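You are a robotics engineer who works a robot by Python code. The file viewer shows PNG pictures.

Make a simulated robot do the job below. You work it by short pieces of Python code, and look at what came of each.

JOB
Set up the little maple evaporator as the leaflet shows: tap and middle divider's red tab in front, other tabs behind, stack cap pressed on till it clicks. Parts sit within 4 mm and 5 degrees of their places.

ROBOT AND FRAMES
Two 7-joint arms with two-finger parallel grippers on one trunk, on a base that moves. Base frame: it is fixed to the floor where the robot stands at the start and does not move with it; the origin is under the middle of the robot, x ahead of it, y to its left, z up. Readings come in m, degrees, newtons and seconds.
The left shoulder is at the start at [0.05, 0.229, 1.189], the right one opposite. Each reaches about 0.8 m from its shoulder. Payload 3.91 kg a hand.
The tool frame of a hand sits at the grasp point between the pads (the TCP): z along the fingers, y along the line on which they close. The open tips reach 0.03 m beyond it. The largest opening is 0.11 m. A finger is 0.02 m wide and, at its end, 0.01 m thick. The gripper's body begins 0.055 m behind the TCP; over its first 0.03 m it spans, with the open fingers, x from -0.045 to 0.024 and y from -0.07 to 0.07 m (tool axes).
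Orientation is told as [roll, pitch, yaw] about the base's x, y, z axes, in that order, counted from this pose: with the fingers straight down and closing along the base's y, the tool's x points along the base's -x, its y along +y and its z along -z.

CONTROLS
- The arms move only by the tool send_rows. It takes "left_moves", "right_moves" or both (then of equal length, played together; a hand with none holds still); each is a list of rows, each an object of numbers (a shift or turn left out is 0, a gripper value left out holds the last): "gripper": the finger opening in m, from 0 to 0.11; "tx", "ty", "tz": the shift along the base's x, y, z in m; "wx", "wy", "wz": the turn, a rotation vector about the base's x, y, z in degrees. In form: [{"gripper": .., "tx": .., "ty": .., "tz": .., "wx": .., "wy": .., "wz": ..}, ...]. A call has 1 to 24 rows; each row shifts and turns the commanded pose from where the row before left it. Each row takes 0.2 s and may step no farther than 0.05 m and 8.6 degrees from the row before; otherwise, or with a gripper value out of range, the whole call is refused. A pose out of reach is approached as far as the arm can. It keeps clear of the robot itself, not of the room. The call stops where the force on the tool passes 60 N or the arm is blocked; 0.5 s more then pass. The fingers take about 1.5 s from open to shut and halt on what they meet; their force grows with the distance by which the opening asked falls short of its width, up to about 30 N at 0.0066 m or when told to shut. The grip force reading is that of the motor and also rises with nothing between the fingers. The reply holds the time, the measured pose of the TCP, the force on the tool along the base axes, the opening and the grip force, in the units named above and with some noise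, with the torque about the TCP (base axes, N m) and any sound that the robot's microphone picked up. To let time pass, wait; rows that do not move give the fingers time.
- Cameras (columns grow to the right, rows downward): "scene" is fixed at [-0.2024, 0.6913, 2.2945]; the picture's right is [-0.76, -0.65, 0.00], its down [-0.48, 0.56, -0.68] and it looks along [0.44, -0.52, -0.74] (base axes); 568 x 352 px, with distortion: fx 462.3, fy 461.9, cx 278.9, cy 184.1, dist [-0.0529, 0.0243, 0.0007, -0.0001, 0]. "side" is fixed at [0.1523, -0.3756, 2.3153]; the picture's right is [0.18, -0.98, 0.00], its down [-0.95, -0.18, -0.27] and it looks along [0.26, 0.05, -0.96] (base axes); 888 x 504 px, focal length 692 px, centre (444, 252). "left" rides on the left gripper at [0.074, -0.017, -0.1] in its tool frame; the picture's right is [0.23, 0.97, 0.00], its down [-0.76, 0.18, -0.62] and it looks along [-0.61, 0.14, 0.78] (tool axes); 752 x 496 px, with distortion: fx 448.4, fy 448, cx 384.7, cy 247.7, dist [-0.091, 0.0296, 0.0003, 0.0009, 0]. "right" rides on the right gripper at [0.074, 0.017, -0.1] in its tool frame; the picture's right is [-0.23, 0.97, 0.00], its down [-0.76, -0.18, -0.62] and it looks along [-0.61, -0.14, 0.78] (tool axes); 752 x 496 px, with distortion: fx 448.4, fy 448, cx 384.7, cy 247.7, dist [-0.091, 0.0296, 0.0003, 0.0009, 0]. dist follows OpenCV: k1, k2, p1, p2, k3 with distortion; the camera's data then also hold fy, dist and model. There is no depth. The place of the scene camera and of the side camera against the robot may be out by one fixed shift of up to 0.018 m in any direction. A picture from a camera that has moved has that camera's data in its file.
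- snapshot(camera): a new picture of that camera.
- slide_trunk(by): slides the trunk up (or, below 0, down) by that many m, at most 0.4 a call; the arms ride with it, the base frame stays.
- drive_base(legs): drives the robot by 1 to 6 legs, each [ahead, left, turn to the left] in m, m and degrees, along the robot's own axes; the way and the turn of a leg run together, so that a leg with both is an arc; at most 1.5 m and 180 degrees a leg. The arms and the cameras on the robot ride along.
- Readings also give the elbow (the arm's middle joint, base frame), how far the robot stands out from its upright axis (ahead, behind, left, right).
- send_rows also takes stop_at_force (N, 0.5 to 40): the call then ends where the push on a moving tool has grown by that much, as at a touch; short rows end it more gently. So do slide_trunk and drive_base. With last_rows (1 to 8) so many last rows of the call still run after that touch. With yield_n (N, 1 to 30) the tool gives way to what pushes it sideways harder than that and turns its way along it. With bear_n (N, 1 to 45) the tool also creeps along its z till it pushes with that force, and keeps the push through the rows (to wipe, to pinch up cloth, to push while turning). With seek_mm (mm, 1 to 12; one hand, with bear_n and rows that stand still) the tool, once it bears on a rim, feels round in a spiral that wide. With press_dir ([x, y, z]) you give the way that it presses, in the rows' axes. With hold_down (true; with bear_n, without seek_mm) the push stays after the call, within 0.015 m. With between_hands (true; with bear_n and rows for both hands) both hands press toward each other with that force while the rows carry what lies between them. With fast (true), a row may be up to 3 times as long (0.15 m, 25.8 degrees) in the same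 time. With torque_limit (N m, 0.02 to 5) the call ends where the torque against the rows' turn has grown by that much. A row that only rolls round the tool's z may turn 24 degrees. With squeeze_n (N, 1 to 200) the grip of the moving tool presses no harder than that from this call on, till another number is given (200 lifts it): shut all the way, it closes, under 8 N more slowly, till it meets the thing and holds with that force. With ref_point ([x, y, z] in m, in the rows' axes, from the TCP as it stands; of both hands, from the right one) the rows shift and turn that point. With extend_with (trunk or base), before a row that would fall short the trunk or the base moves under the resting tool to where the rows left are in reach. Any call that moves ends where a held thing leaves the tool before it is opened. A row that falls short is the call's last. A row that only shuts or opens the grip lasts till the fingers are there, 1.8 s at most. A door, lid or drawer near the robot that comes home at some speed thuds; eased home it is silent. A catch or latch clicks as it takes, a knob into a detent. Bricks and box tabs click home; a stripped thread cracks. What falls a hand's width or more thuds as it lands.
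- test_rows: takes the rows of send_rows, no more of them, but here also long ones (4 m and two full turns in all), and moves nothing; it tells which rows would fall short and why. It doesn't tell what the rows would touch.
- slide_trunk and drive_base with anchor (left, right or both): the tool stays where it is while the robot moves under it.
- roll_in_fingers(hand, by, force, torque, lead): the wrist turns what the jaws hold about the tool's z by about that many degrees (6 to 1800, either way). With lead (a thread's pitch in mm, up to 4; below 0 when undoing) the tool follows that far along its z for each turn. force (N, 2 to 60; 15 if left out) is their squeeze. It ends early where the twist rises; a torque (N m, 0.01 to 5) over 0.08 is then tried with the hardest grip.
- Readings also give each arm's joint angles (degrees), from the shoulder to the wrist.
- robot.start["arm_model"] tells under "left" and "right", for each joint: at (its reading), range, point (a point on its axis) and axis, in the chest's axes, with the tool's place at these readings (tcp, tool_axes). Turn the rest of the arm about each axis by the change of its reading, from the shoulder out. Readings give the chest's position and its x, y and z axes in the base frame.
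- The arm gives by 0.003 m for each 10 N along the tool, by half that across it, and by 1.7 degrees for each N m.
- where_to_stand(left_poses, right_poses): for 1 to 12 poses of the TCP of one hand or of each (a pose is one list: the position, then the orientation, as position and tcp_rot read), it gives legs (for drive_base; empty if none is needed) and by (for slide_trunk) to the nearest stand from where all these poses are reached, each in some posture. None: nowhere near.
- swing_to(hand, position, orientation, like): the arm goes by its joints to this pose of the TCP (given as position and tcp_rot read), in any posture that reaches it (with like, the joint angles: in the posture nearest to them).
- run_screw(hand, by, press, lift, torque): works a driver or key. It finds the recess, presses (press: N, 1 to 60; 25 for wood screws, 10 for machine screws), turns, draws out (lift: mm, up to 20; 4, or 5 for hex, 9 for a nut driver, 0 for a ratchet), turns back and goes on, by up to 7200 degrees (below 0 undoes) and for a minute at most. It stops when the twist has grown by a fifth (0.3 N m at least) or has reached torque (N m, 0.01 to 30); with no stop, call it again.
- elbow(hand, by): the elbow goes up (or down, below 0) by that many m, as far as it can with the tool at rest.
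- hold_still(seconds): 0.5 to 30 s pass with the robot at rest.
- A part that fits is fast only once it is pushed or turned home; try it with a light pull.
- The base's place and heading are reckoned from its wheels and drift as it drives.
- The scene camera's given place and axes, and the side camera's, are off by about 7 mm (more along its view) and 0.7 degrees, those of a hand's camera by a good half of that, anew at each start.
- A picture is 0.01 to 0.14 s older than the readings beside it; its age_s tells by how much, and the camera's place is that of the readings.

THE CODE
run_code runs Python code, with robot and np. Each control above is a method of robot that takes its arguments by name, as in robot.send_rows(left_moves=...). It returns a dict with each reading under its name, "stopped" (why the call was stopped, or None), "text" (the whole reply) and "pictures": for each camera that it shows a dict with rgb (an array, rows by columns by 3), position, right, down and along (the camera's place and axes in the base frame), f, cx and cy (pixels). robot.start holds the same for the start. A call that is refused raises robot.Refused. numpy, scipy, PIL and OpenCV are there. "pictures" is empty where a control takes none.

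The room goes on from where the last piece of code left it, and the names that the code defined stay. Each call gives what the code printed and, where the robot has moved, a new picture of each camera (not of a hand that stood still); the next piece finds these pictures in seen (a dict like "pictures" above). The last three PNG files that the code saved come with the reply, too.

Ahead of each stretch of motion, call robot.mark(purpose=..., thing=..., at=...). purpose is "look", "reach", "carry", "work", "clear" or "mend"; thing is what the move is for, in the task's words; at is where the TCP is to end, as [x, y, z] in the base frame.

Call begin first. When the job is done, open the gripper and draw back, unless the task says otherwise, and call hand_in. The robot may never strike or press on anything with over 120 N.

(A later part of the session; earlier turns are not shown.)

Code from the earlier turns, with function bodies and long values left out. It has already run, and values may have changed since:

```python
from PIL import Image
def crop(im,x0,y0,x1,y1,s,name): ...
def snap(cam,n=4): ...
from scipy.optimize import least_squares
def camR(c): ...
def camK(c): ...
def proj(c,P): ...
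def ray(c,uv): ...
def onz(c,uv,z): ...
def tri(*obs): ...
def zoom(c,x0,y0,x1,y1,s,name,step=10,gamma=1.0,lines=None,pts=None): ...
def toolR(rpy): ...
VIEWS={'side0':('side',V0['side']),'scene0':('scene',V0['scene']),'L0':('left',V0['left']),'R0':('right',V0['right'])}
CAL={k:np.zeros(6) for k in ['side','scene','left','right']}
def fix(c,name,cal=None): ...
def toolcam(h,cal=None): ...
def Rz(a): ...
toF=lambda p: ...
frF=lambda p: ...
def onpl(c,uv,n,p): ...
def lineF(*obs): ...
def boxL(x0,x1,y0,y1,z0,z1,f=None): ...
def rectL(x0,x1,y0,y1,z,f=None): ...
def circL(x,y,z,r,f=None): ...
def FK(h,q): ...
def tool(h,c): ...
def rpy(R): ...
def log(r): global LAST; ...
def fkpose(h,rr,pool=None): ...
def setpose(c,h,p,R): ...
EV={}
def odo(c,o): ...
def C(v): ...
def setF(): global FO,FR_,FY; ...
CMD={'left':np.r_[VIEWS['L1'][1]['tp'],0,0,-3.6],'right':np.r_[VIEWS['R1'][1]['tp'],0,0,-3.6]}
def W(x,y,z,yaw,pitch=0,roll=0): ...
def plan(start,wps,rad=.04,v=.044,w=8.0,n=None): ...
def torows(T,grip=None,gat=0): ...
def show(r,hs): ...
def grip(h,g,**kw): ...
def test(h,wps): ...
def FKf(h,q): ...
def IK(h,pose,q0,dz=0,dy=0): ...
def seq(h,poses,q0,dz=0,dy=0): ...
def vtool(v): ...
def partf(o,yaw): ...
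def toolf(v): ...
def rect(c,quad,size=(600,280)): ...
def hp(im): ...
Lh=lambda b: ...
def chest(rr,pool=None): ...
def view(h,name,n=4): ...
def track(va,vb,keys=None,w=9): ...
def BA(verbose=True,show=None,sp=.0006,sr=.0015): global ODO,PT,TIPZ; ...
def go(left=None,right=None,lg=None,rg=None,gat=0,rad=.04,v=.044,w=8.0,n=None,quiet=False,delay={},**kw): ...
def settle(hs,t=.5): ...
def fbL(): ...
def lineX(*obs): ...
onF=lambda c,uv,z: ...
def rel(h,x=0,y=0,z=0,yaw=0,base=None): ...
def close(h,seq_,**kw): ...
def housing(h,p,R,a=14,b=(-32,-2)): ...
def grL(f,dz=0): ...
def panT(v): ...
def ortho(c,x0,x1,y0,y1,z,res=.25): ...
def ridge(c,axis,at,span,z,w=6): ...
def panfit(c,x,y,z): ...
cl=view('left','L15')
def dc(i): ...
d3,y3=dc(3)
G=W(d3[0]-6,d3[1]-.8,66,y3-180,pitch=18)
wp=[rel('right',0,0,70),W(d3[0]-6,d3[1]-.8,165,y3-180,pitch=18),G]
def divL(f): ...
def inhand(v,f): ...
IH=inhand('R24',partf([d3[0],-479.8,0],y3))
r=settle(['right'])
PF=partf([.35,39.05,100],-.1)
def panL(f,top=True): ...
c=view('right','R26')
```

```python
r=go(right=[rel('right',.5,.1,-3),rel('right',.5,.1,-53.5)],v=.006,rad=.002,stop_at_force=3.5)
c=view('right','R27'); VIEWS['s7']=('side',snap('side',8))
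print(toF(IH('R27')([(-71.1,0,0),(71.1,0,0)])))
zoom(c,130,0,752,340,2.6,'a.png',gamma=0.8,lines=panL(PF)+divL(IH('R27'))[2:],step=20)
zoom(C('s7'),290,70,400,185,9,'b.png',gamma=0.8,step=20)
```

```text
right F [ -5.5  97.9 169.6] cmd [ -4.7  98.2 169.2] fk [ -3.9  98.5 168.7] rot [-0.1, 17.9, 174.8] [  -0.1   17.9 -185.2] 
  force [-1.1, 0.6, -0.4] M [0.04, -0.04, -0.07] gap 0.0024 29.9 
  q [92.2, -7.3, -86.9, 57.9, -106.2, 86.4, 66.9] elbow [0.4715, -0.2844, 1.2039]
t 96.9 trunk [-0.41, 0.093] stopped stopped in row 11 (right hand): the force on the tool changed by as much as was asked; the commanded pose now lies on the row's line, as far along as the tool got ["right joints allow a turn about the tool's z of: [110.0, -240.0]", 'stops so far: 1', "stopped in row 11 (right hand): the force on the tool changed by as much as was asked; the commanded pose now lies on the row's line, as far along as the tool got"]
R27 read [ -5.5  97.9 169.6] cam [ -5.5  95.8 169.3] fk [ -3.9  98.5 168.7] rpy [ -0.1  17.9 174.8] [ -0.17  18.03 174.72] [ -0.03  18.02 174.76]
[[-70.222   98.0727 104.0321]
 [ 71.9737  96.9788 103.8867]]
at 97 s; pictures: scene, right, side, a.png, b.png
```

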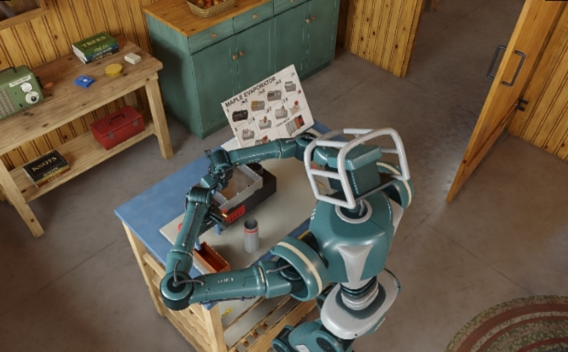

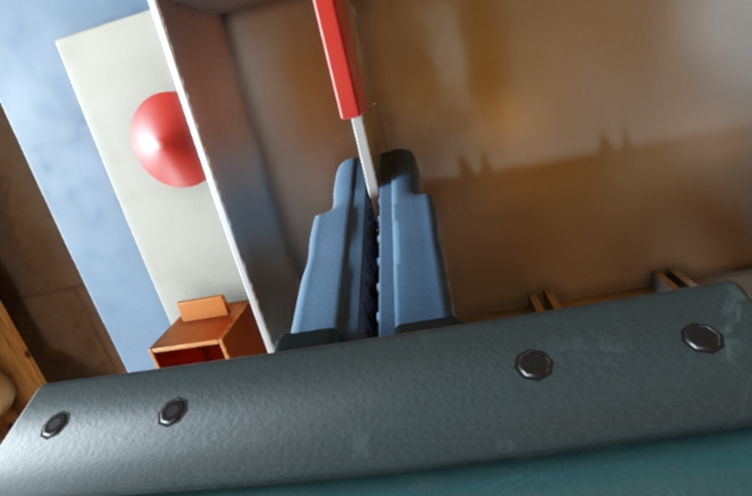

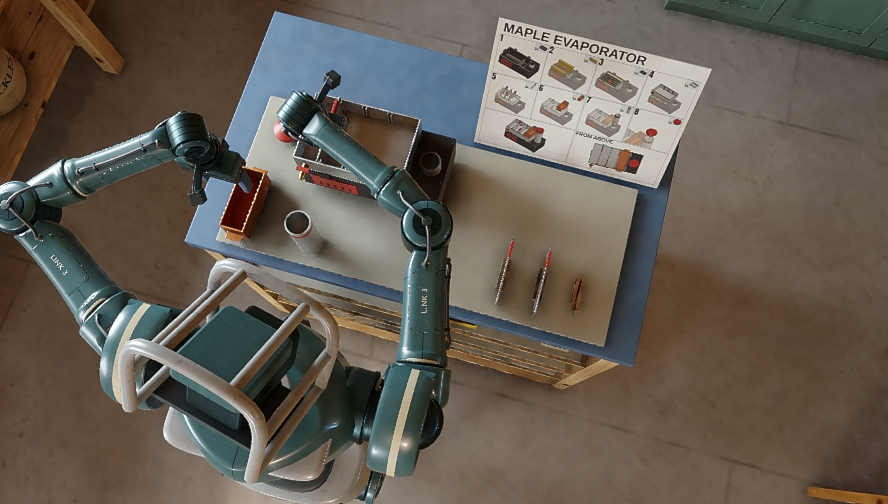

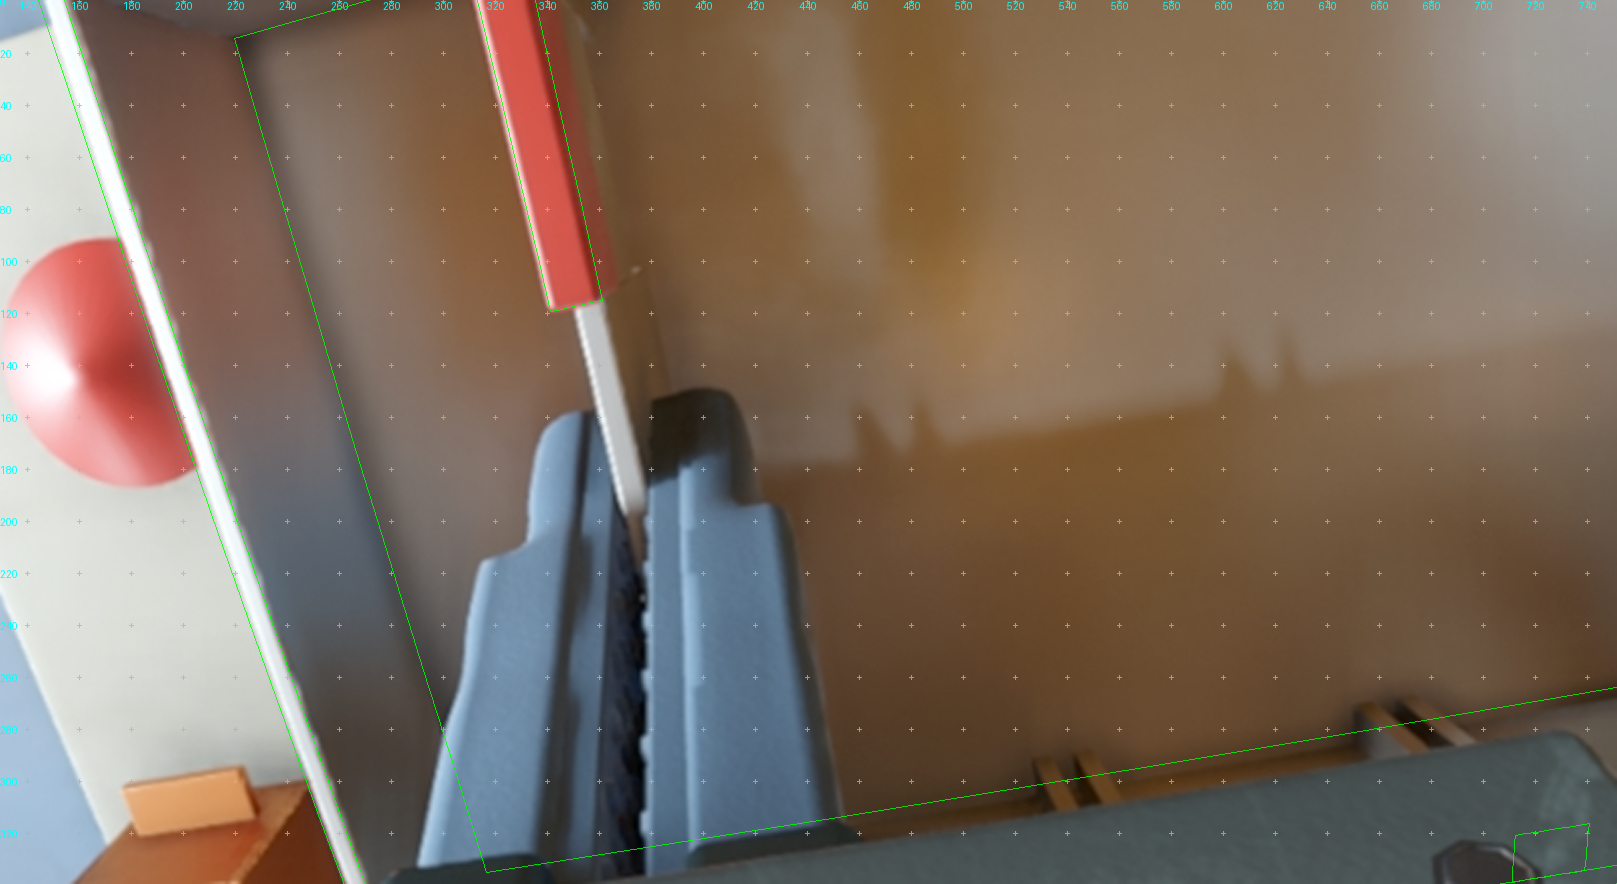

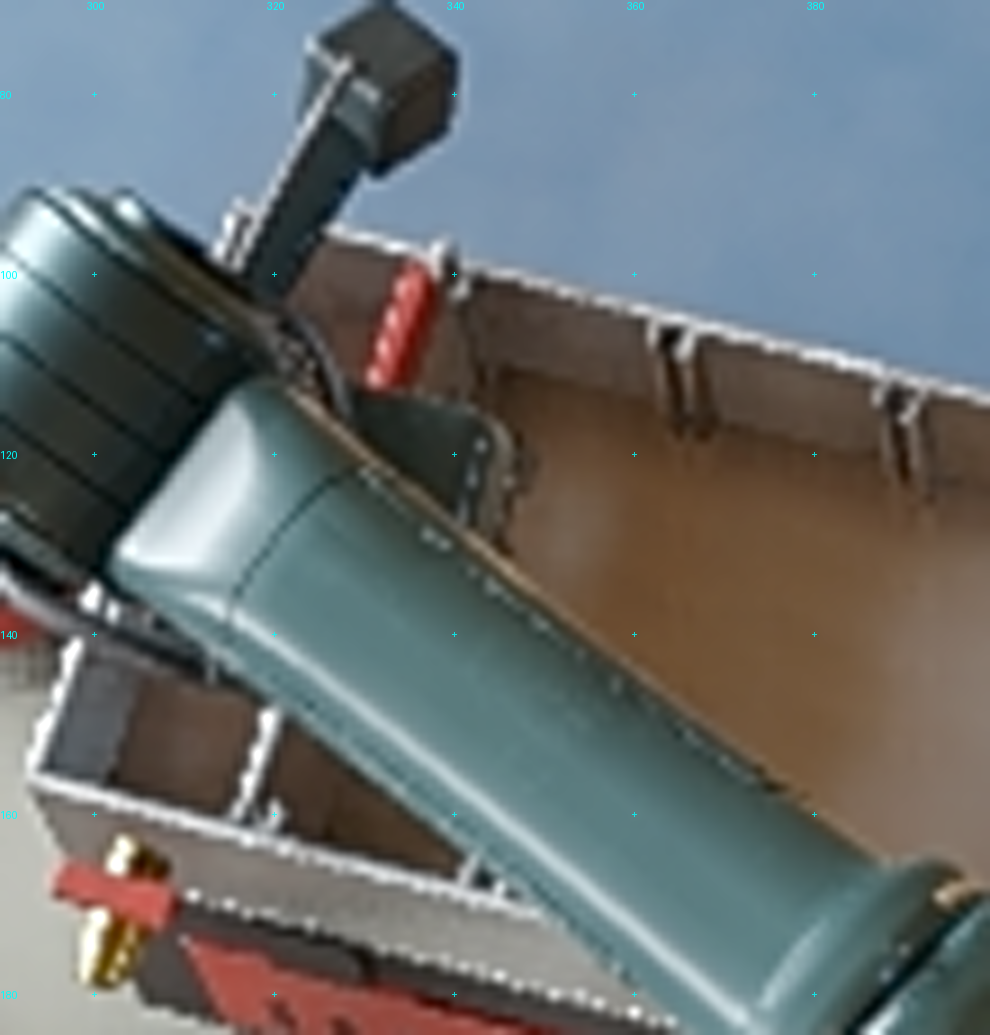

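```python
d2,y2=dc(2); print(d2,y2)
G=W(d2[0],d2[1]-.2,68,y2-180)
wp=[rel('right',0,0,62),W(-80,-170,225,-180,pitch=8),W(d2[0],d2[1]-.2,160,y2-180),G]
test('right',wp+[W(d2[0],d2[1],190,-180),W(-75,-160,245,-90),W(0,44.5,245,0),W(0,44.5,170,0)])
robot.mark(purpose='clear',thing='first divider',at=wp[0][:3].tolist())
r=robot.send_rows(right_moves=[{'gripper':.020}]); log(r); assert r['right_finger_gap']>.015
robot.mark(purpose='reach',thing='middle divider',at=G[:3].tolist())
r=go(right=wp,rad=[.015,.08,.04],quiet=True); r=settle(['right'])
c=view('right','R28')
zoom(c,200,0,600,330,3.5,'a.png',gamma=0.7,lines=divL(partf([d2[0],d2[1],0],y2)))
VIEWS['s6']=('side',snap('side',8)); print(panfit(C('s6'),0,38,149.5))
zoom(C('s6'),280,80,465,220,8,'b.png',gamma=0.7,step=20)
```

```text
[-161.3954 -399.4569   59.9947] -0.19983332901429002
right every row is in reach 

right F [-162.9 -401.2   69.5] cmd [-161.4 -399.7   68. ] fk [-162.  -399.5   69.2] rot [0.2, 0.2, 174.9] [   0.     0.  -185.2] 
  force [0.3, 0.1, -0.8] M [0.01, -0.02, -0.02] gap 0.0202 0.1 
  q [72.6, 80.5, -81.7, 110.1, -96.0, 82.6, 31.3] elbow [0.2174, -0.6284, 1.1708]
t 101.9 trunk [-0.41, 0.093] stopped None ['left_mean force: [-0.24, 0.35, -0.46]', 'right_mean force: [-0.13, 0.39, -0.19]', 'stops so far: 1']
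R28 read [-162.9 -401.2   69.5] cam [-163.4 -401.    70. ] fk [-162.  -399.5   69.2] rpy [  0.2   0.2 174.9] [  0.28   0.12 174.9 ] [  0.18   0.18 174.88]
{'back': [74.5, 74.5, 74.2], 'front': [-72.9, -73.6], 'left': [150.8, 150.7], 'right': [-73.1, -73.0]}
at 102 s; pictures: scene, right, side, a.png, b.png
```

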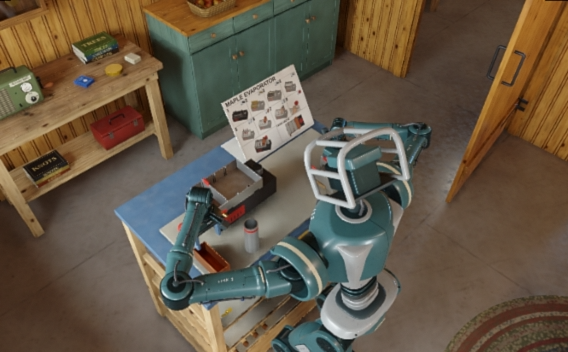

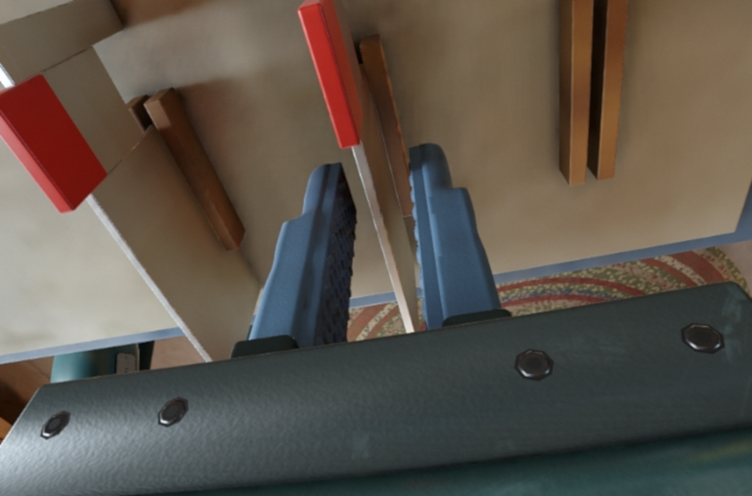

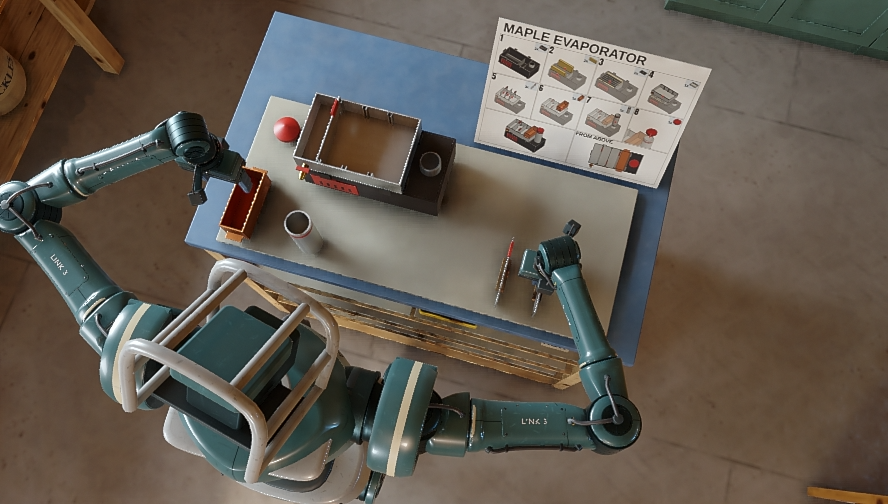

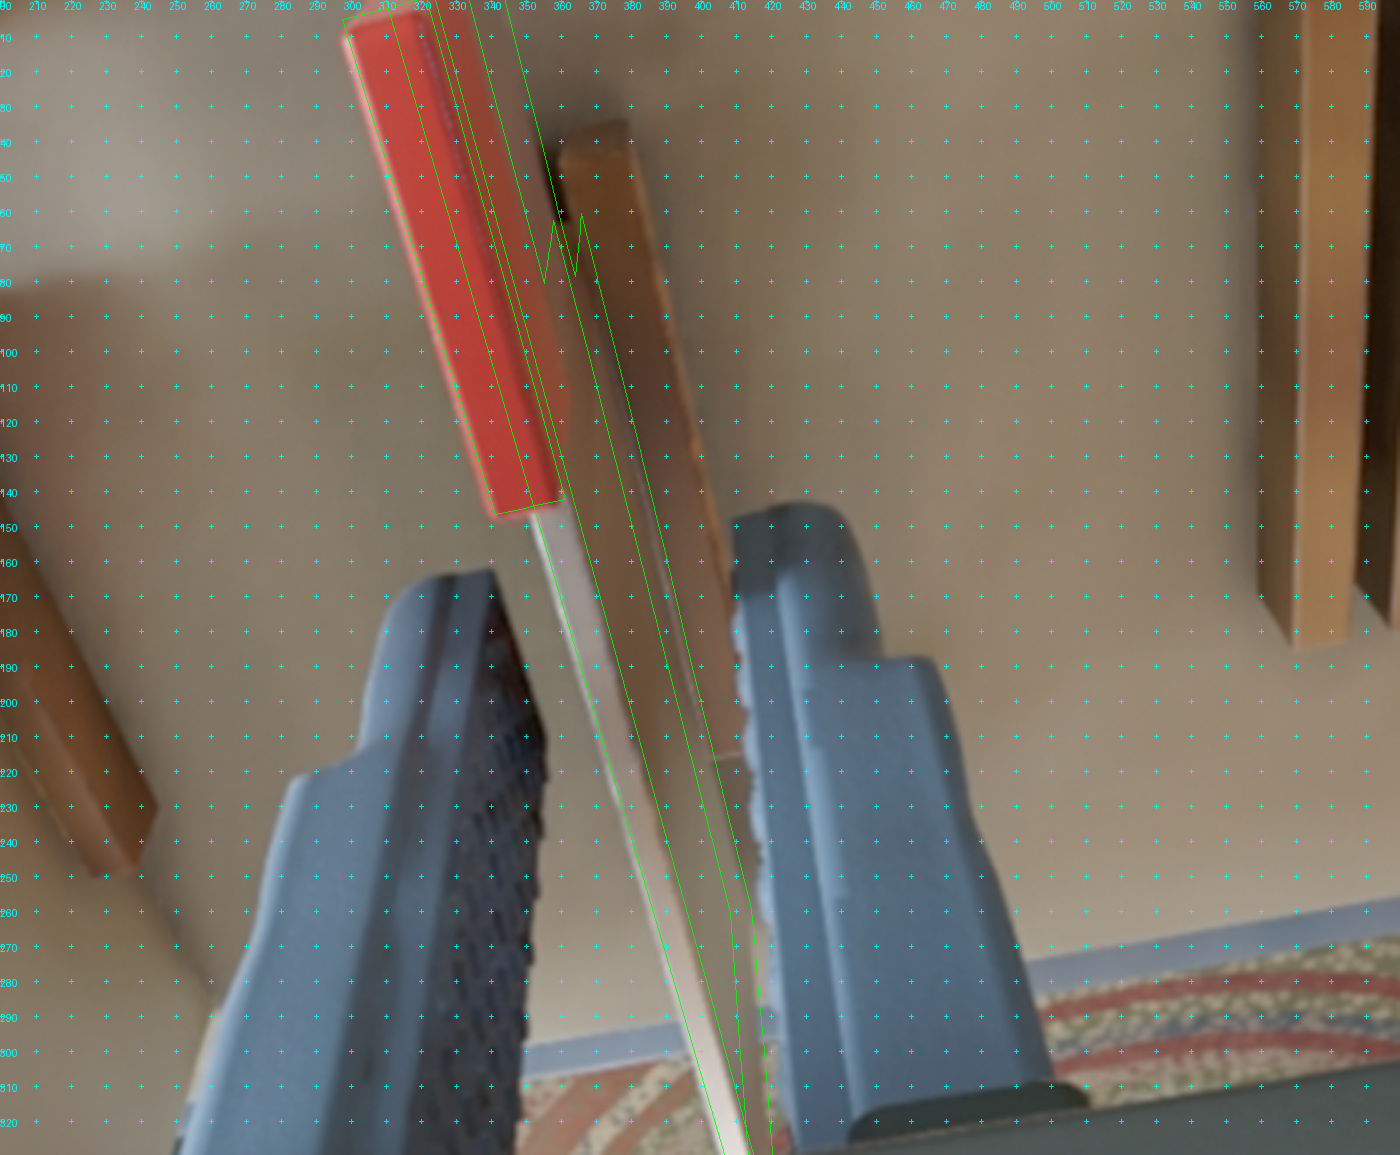

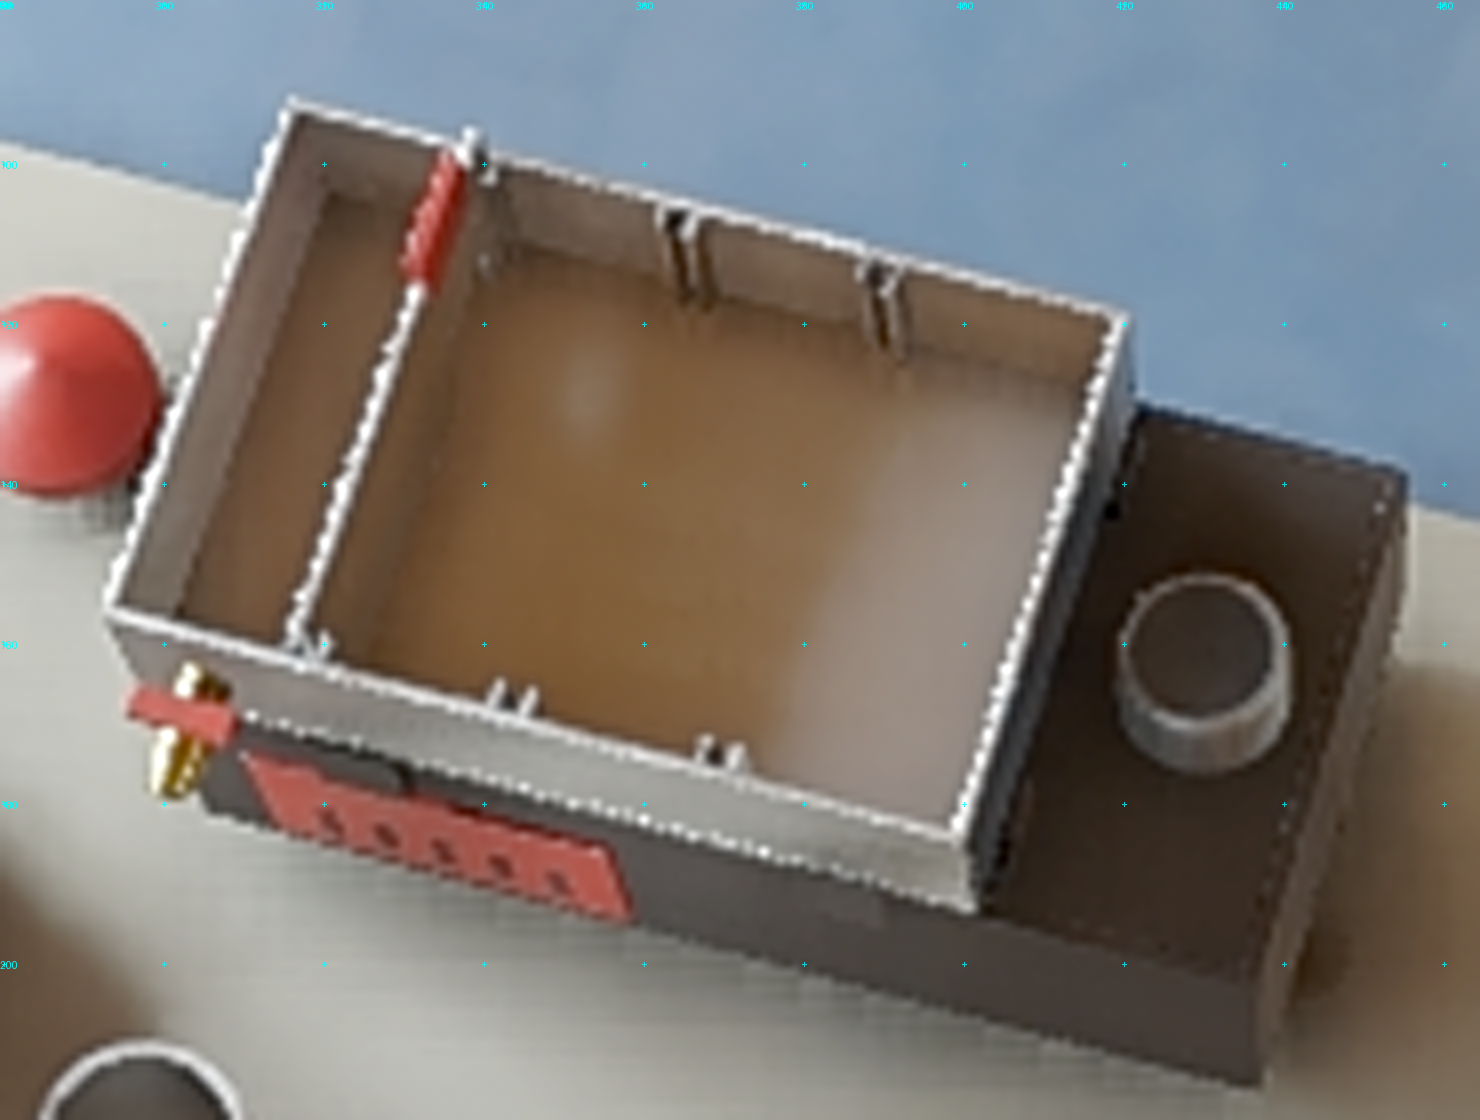

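```python
r=go(right=[rel('right',0,.9,0)],rg=.008,quiet=True)
r=close('right',[.0045,0.0]); assert .002<r['right_finger_gap']<.004
IH=inhand('R28',partf([d2[0]-.2,-400.3,0],y2)); view('right','R29')
PF=partf([.6,38.85,100],-.1)
robot.mark(purpose='carry',thing='middle divider, into its slot with the red tab in front',at=frF([1.6,44.3,173]).tolist())
r=go(right=[rel('right',0,0,125),W(-75,-170,250,-75),W(2.0,44.5,250,-.1),W(2.0,44.5,225,-.1)],rad=[.04,.08,.012],quiet=True); r=settle(['right'])
c=view('right','R30'); VIEWS['s7']=('side',snap('side',8))
print(toF(IH('R30')([(-71.1,0,0),(71.1,0,0)])))
zoom(c,0,0,752,340,2.2,'a.png',gamma=0.8,lines=panL(PF)+divL(IH('R30'))[2:])
zoom(C('s7'),300,70,410,195,11,'b.png',gamma=0.8,lines=divL(IH('R30'))[1:2],step=10)
```

```text
right F [-162.8 -399.    71.3] cmd [-161.4 -398.8   68. ] fk [-161.8 -398.    69.1] rot [0.2, 0.2, 174.9] [   0.     0.  -185.2] 
  force [-0.1, -0.2, -0.1] M [0.0, -0.02, 0.01] gap 0.0023 30.2 
  q [72.6, 80.3, -81.7, 110.2, -96.1, 82.7, 31.6] elbow [0.2174, -0.6284, 1.1708]
t 104.0 trunk [-0.41, 0.093] stopped None ['left_mean force: [0.08, -0.11, -0.07]', 'right_mean force: [0.06, -0.29, -0.01]', "right joints allow a turn about the tool's z of: [140.0, -200.0]", 'stops so far: 1']
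R29 read [-162.8 -399.    71.3] cam [-164.8 -399.1   69.9] fk [-161.8 -398.    69.1] rpy [  0.2   0.2 174.9] [  0.28   0.17 174.99] [  0.24   0.15 174.88]
right F [  1.   43.1 226.2] cmd [  2.   44.5 225. ] fk [  1.3  43.2 227.2] rot [0.2, 0.1, -5.2] [ 0.   0.  -5.1] 
  force [0.1, 0.6, -0.8] M [0.05, 0.04, 0.01] gap 0.0023 29.5 
  q [99.0, -6.6, -85.2, 41.7, -86.6, 99.1, -129.5] elbow [0.4716, -0.2887, 1.2403]
t 110.8 trunk [-0.41, 0.093] stopped None ['left_mean force: [0.08, -0.11, 0.13]', 'right_mean force: [-0.73, -0.1, -0.97]', 'stops so far: 1']
R30 read [  1.   43.1 226.2] cam [ -0.9  41.5 225.1] fk [  1.3  43.2 227.2] rpy [ 0.2  0.1 -5.2] [ 0.23  0.13 -5.14] [ 0.17  0.12 -5.15]
[[ 70.8787  42.4259 156.6785]
 [-71.3197  43.0881 156.5184]]
at 111 s; pictures: scene, right, side, a.png, b.png
```

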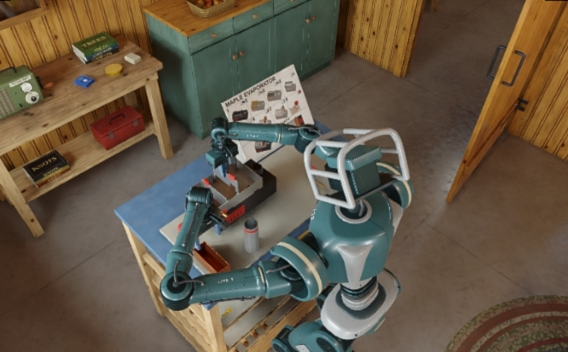

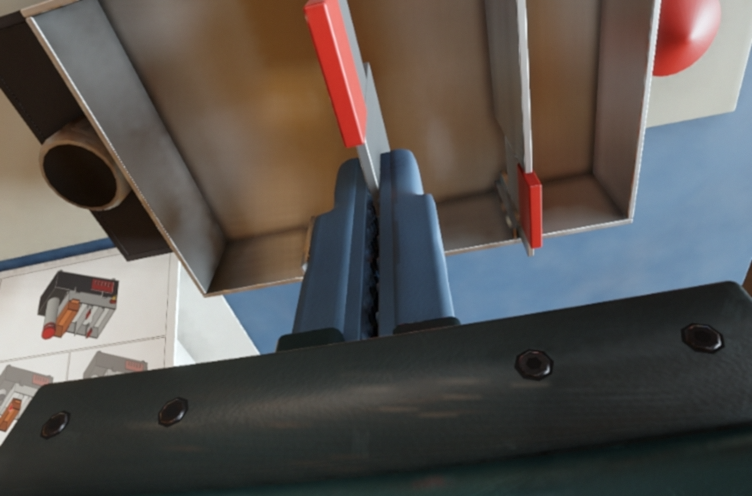

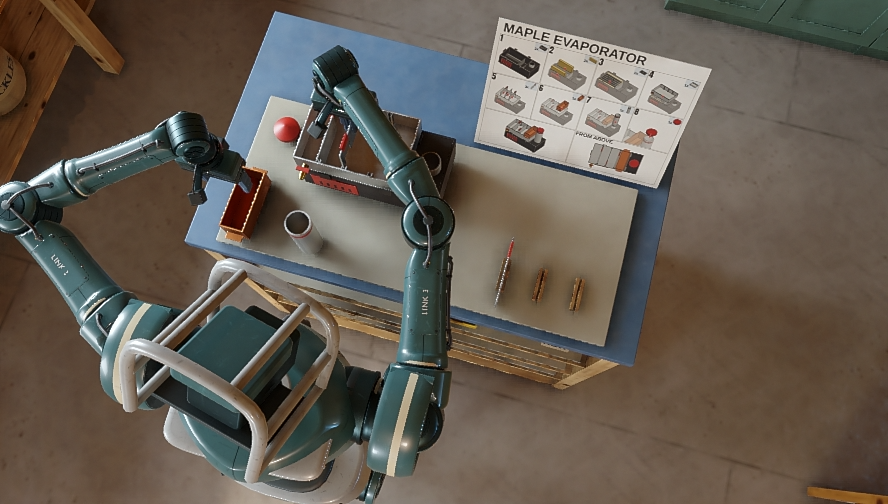

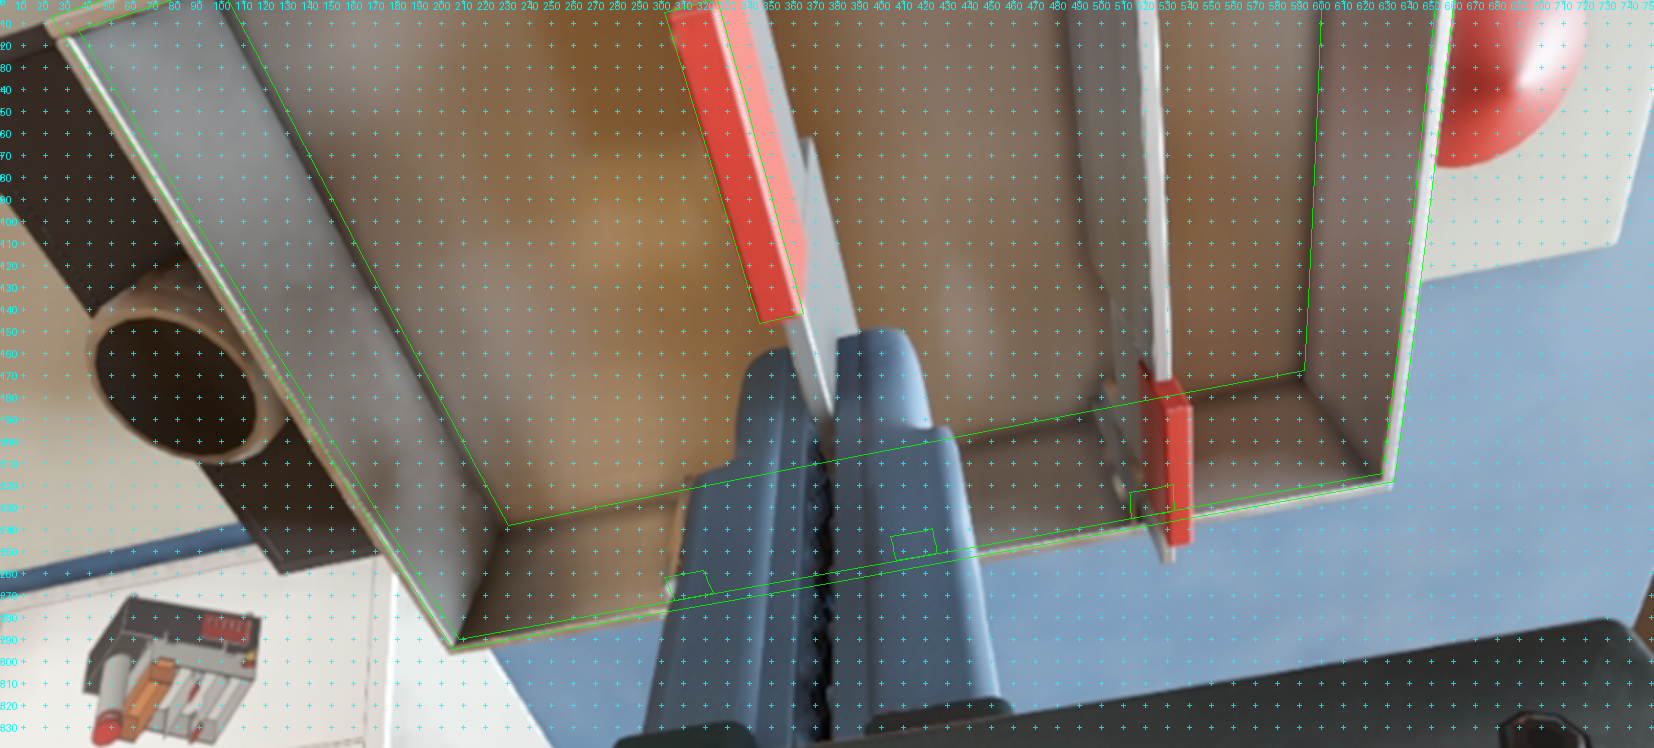

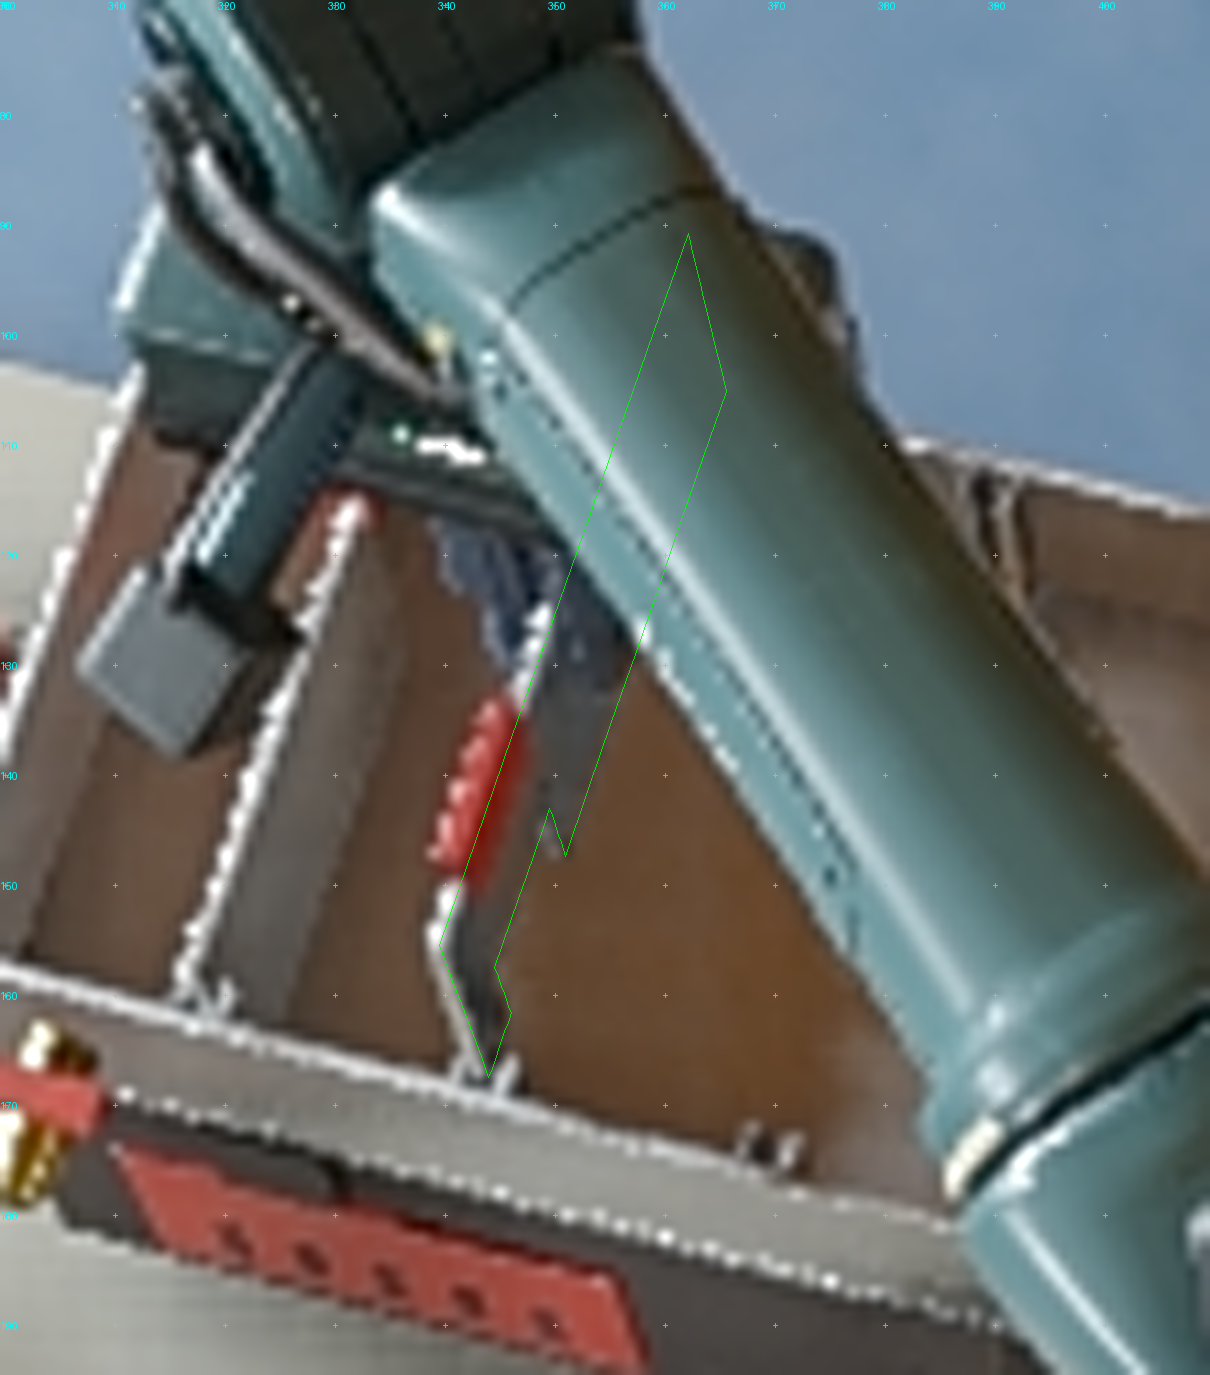

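```python
def tiles(c,cs,name,w=16,s=14,gamma=.8):
    ims=[]
    for (u,v) in cs:
        u=int(np.clip(u,w,c['rgb'].shape[1]-w)); v=int(np.clip(v,w,c['rgb'].shape[0]-w)); zoom(c,u-w,v-w,u+w,v+w,s,'/tmp/t.bmp',step=5,gamma=gamma); ims.append(np.array(Image.open('/tmp/t.bmp')))
    while len(ims)%3: ims.append(ims[0]*0)
    Image.fromarray(np.vstack([np.hstack(ims[i:i+3]) for i in range(0,len(ims),3)])).save(name)
def reg(v,pairs,sp=.0012,sr=.002):
    h,c=VIEWS[v]; Pw=np.array([a for a,b in pairs]); U=np.array([b for a,b in pairs],float)
    f=lambda e:np.r_[(proj(fix(c,h,CAL[h]+e),Pw)-U).ravel()/.6,e[:3]/sp,e[3:]/sr]
    s=least_squares(f,np.zeros(6),x_scale=.001); EV[v]=s.x; print(v,'resid',(s.fun[:-6]*.6).round(1),'tool',toF(vtool(v)[0]).round(1),rpy(vtool(v)[1]).round(2))
cs=PF([(75,-113.3,49.5),(75,113.3,49.5),(-75,-113.3,49.5)]); print(proj(C('R30'),cs)); tiles(C('R30'),proj(C('R30'),cs),'a.png')
```

```text
[[205.8196 294.7744]
 [633.4899 218.4168]
 [ 22.8736   6.857 ]]
at 111 s; pictures: a.png
```

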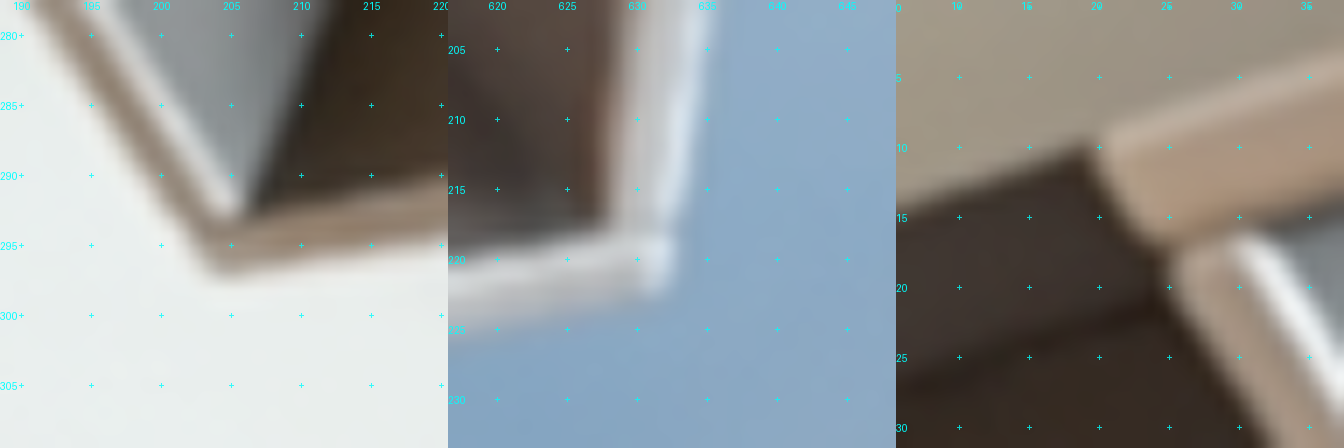

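```python
reg('R30',list(zip(cs,[(203.8,297.3),(632.2,222.7),(19.8,9.3)])))
e=toF(IH('R30')([(-71.1,0,0),(71.1,0,0)])); print(e); dx,dy=np.array([.6,44.35])-e.mean(0)[:2]; dz=102.5-e[:,2].mean(); print(dx,dy,dz)
assert abs(dx)<3 and abs(dy)<3
r=go(right=[rel('right',dx,dy,-2.5),rel('right',dx,dy,-54)],v=.006,rad=.0015,stop_at_force=3.5)
c=view('right','R31'); VIEWS['s7']=('side',snap('side',8))
print(toF(IH('R31')([(-71.1,0,0),(71.1,0,0)])))
zoom(C('s7'),290,70,410,195,9,'b.png',gamma=0.8,step=20)
```

```text
R30 resid [-0.1  0.1  0.1 -0.5  0.1  0.2] tool [ -0.   43.7 224.8] [ 0.18  0.16 -5.04]
[[ 70.1308  43.5247 155.2633]
 [-72.0688  43.8605 155.2206]]
1.5689982033742198 0.6573966219301539 -52.74196111662758
right F [  2.9  44.  173.6] cmd [  3.7  43.8 174.6] fk [  4.4  43.7 175.5] rot [0.2, 0.2, -5.2] [ 0.2  0.2 -5.2] 
  force [-0.7, 0.6, 0.5] M [0.01, 0.03, 0.0] gap 0.0023 29.5 
  q [94.1, -5.7, -87.4, 43.9, -88.6, 94.4, -128.6] elbow [0.4728, -0.291, 1.2119]
t 114.1 trunk [-0.408, 0.095] stopped stopped in row 11 (right hand): the force on the tool changed by as much as was asked; the commanded pose now lies on the row's line, as far along as the tool got ["right joints allow a turn about the tool's z of: [300.0, -40.0]", 'stops so far: 1', "stopped in row 11 (right hand): the force on the tool changed by as much as was asked; the commanded pose now lies on the row's line, as far along as the tool got"]
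R31 read [  2.9  44.  173.6] cam [  2.2  43.9 173.1] fk [  4.4  43.7 175.5] rpy [ 0.2  0.2 -5.2] [ 0.21  0.28 -5.17] [ 0.14  0.08 -5.26]
[[ 73.6149  43.4174 104.4776]
 [-68.5831  44.1701 104.5078]]
at 114 s; pictures: scene, right, side, b.png
```

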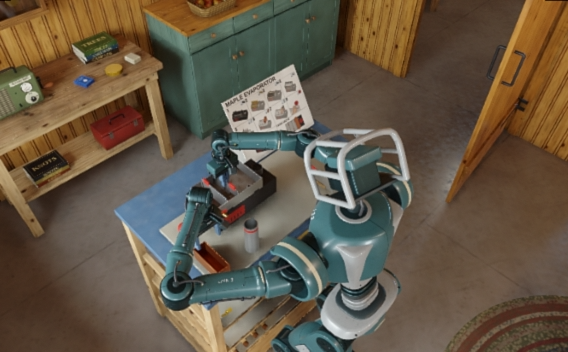

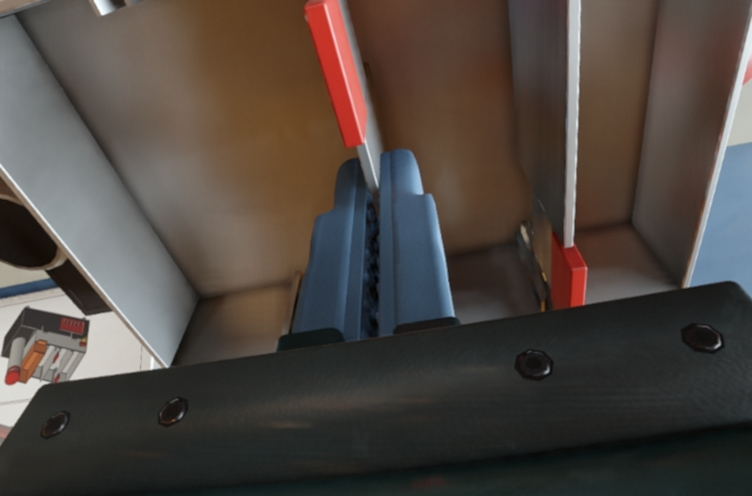

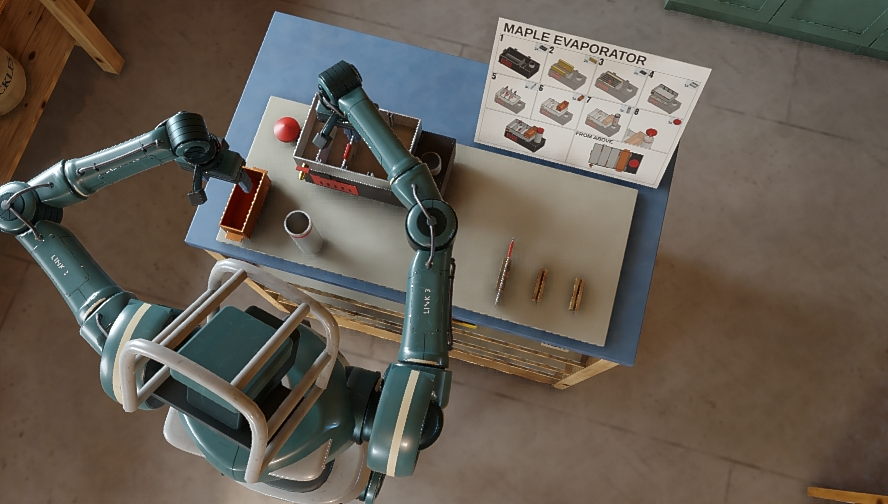

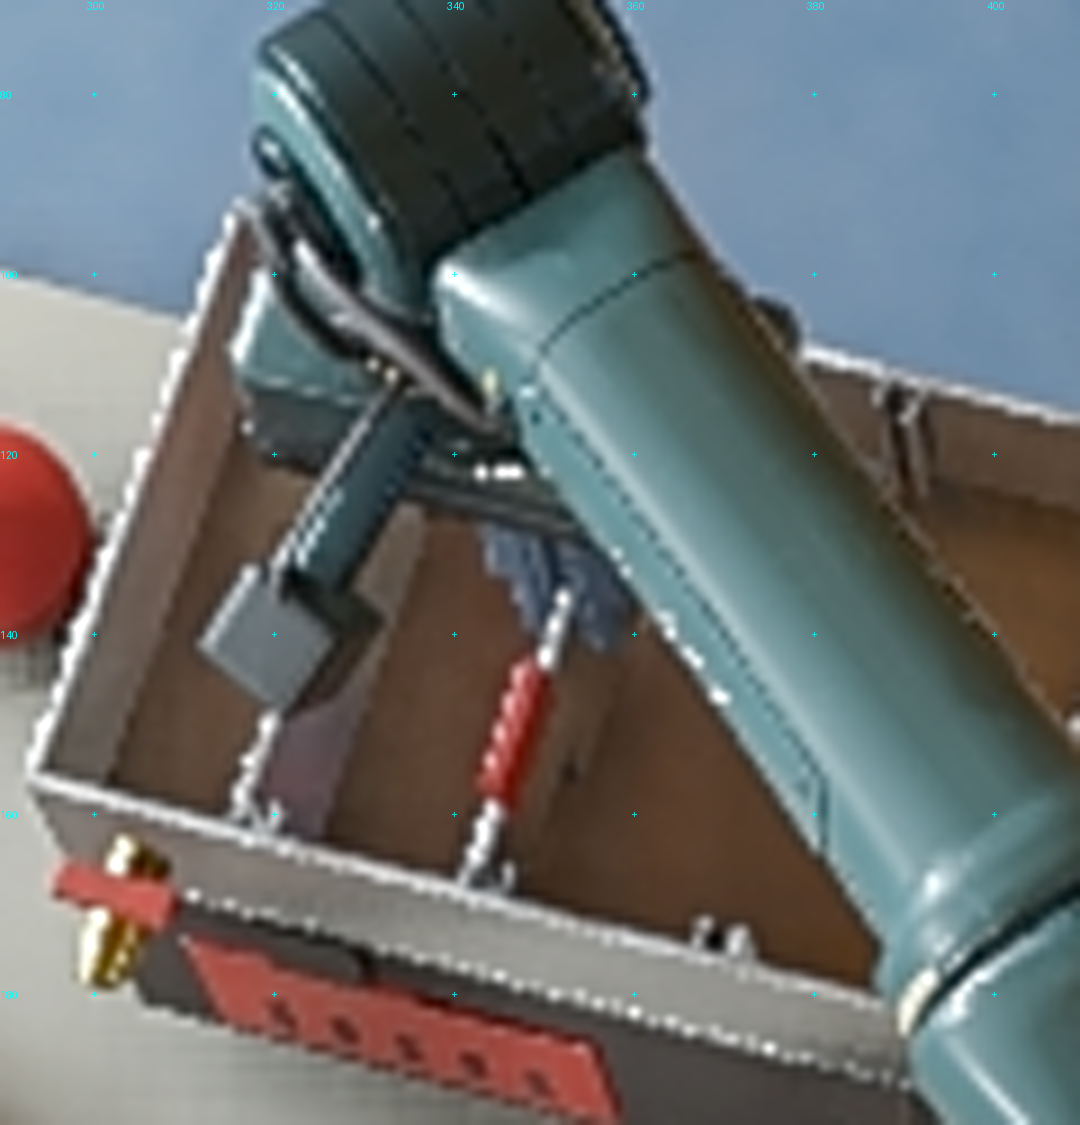

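```python
d1,y1=dc(1); print(d1,y1)
G=W(d1[0],d1[1],68,y1)
wp=[rel('right',0,0,58),W(-70,-150,228,0),W(d1[0],d1[1],170,y1),G]
T=torows(np.array([CMD['right']]+wp+[W(d1[0],d1[1],200,0),W(-75,-170,250,0),W(0,-9.4,250,0),W(0,-9.4,170,0)])); tx=robot.test_rows(right_moves=T)['text']; print(tx); assert 'every row' in tx
robot.mark(purpose='clear',thing='middle divider',at=wp[0][:3].tolist())
r=robot.send_rows(right_moves=[{'gripper':.020}]); log(r); assert r['right_finger_gap']>.015
robot.mark(purpose='reach',thing='last divider',at=G[:3].tolist())
r=go(right=wp,rad=[.015,.08,.04],quiet=True); r=settle(['right'])
c=view('right','R32')
zoom(c,200,0,600,330,3.5,'a.png',gamma=0.7,lines=divL(partf([d1[0],d1[1],0],y1)))
VIEWS['s6']=('side',snap('side',8)); print(panfit(C('s6'),0,38,149.5))
zoom(C('s6'),280,80,465,220,8,'b.png',gamma=0.7,step=20)
```

```text
[-161.0042 -319.5118   59.9213] -0.05718002648333249
every row is in reach
right F [-161.3 -318.4   68. ] cmd [-161.  -319.5   68. ] fk [-159.1 -317.5   69.9] rot [0.0, 0.1, -4.7] [ 0.   0.  -5.1] 
  force [-0.3, 0.2, 0.0] M [0.03, -0.03, 0.0] gap 0.0201 0.2 
  q [80.2, 71.2, -90.0, 115.8, -97.0, 83.0, -133.9] elbow [0.2664, -0.6184, 1.1698]
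t 118.6 trunk [-0.408, 0.095] stopped None ['left_mean force: [-0.2, -0.2, 0.07]', 'right_mean force: [-0.23, -0.04, 0.04]', 'stops so far: 1']
R32 read [-161.3 -318.4   68. ] cam [-160.7 -318.7   67.5] fk [-159.1 -317.5   69.9] rpy [ 0.   0.1 -4.7] [ 0.04 -0.   -4.67] [-0.03 -0.09 -4.68]
{'back': [74.5, 74.5, 74.2], 'front': [-72.9, -73.7], 'left': [150.8, 150.7], 'right': [-73.1, -73.1]}
at 119 s; pictures: scene, right, side, a.png, b.png
```

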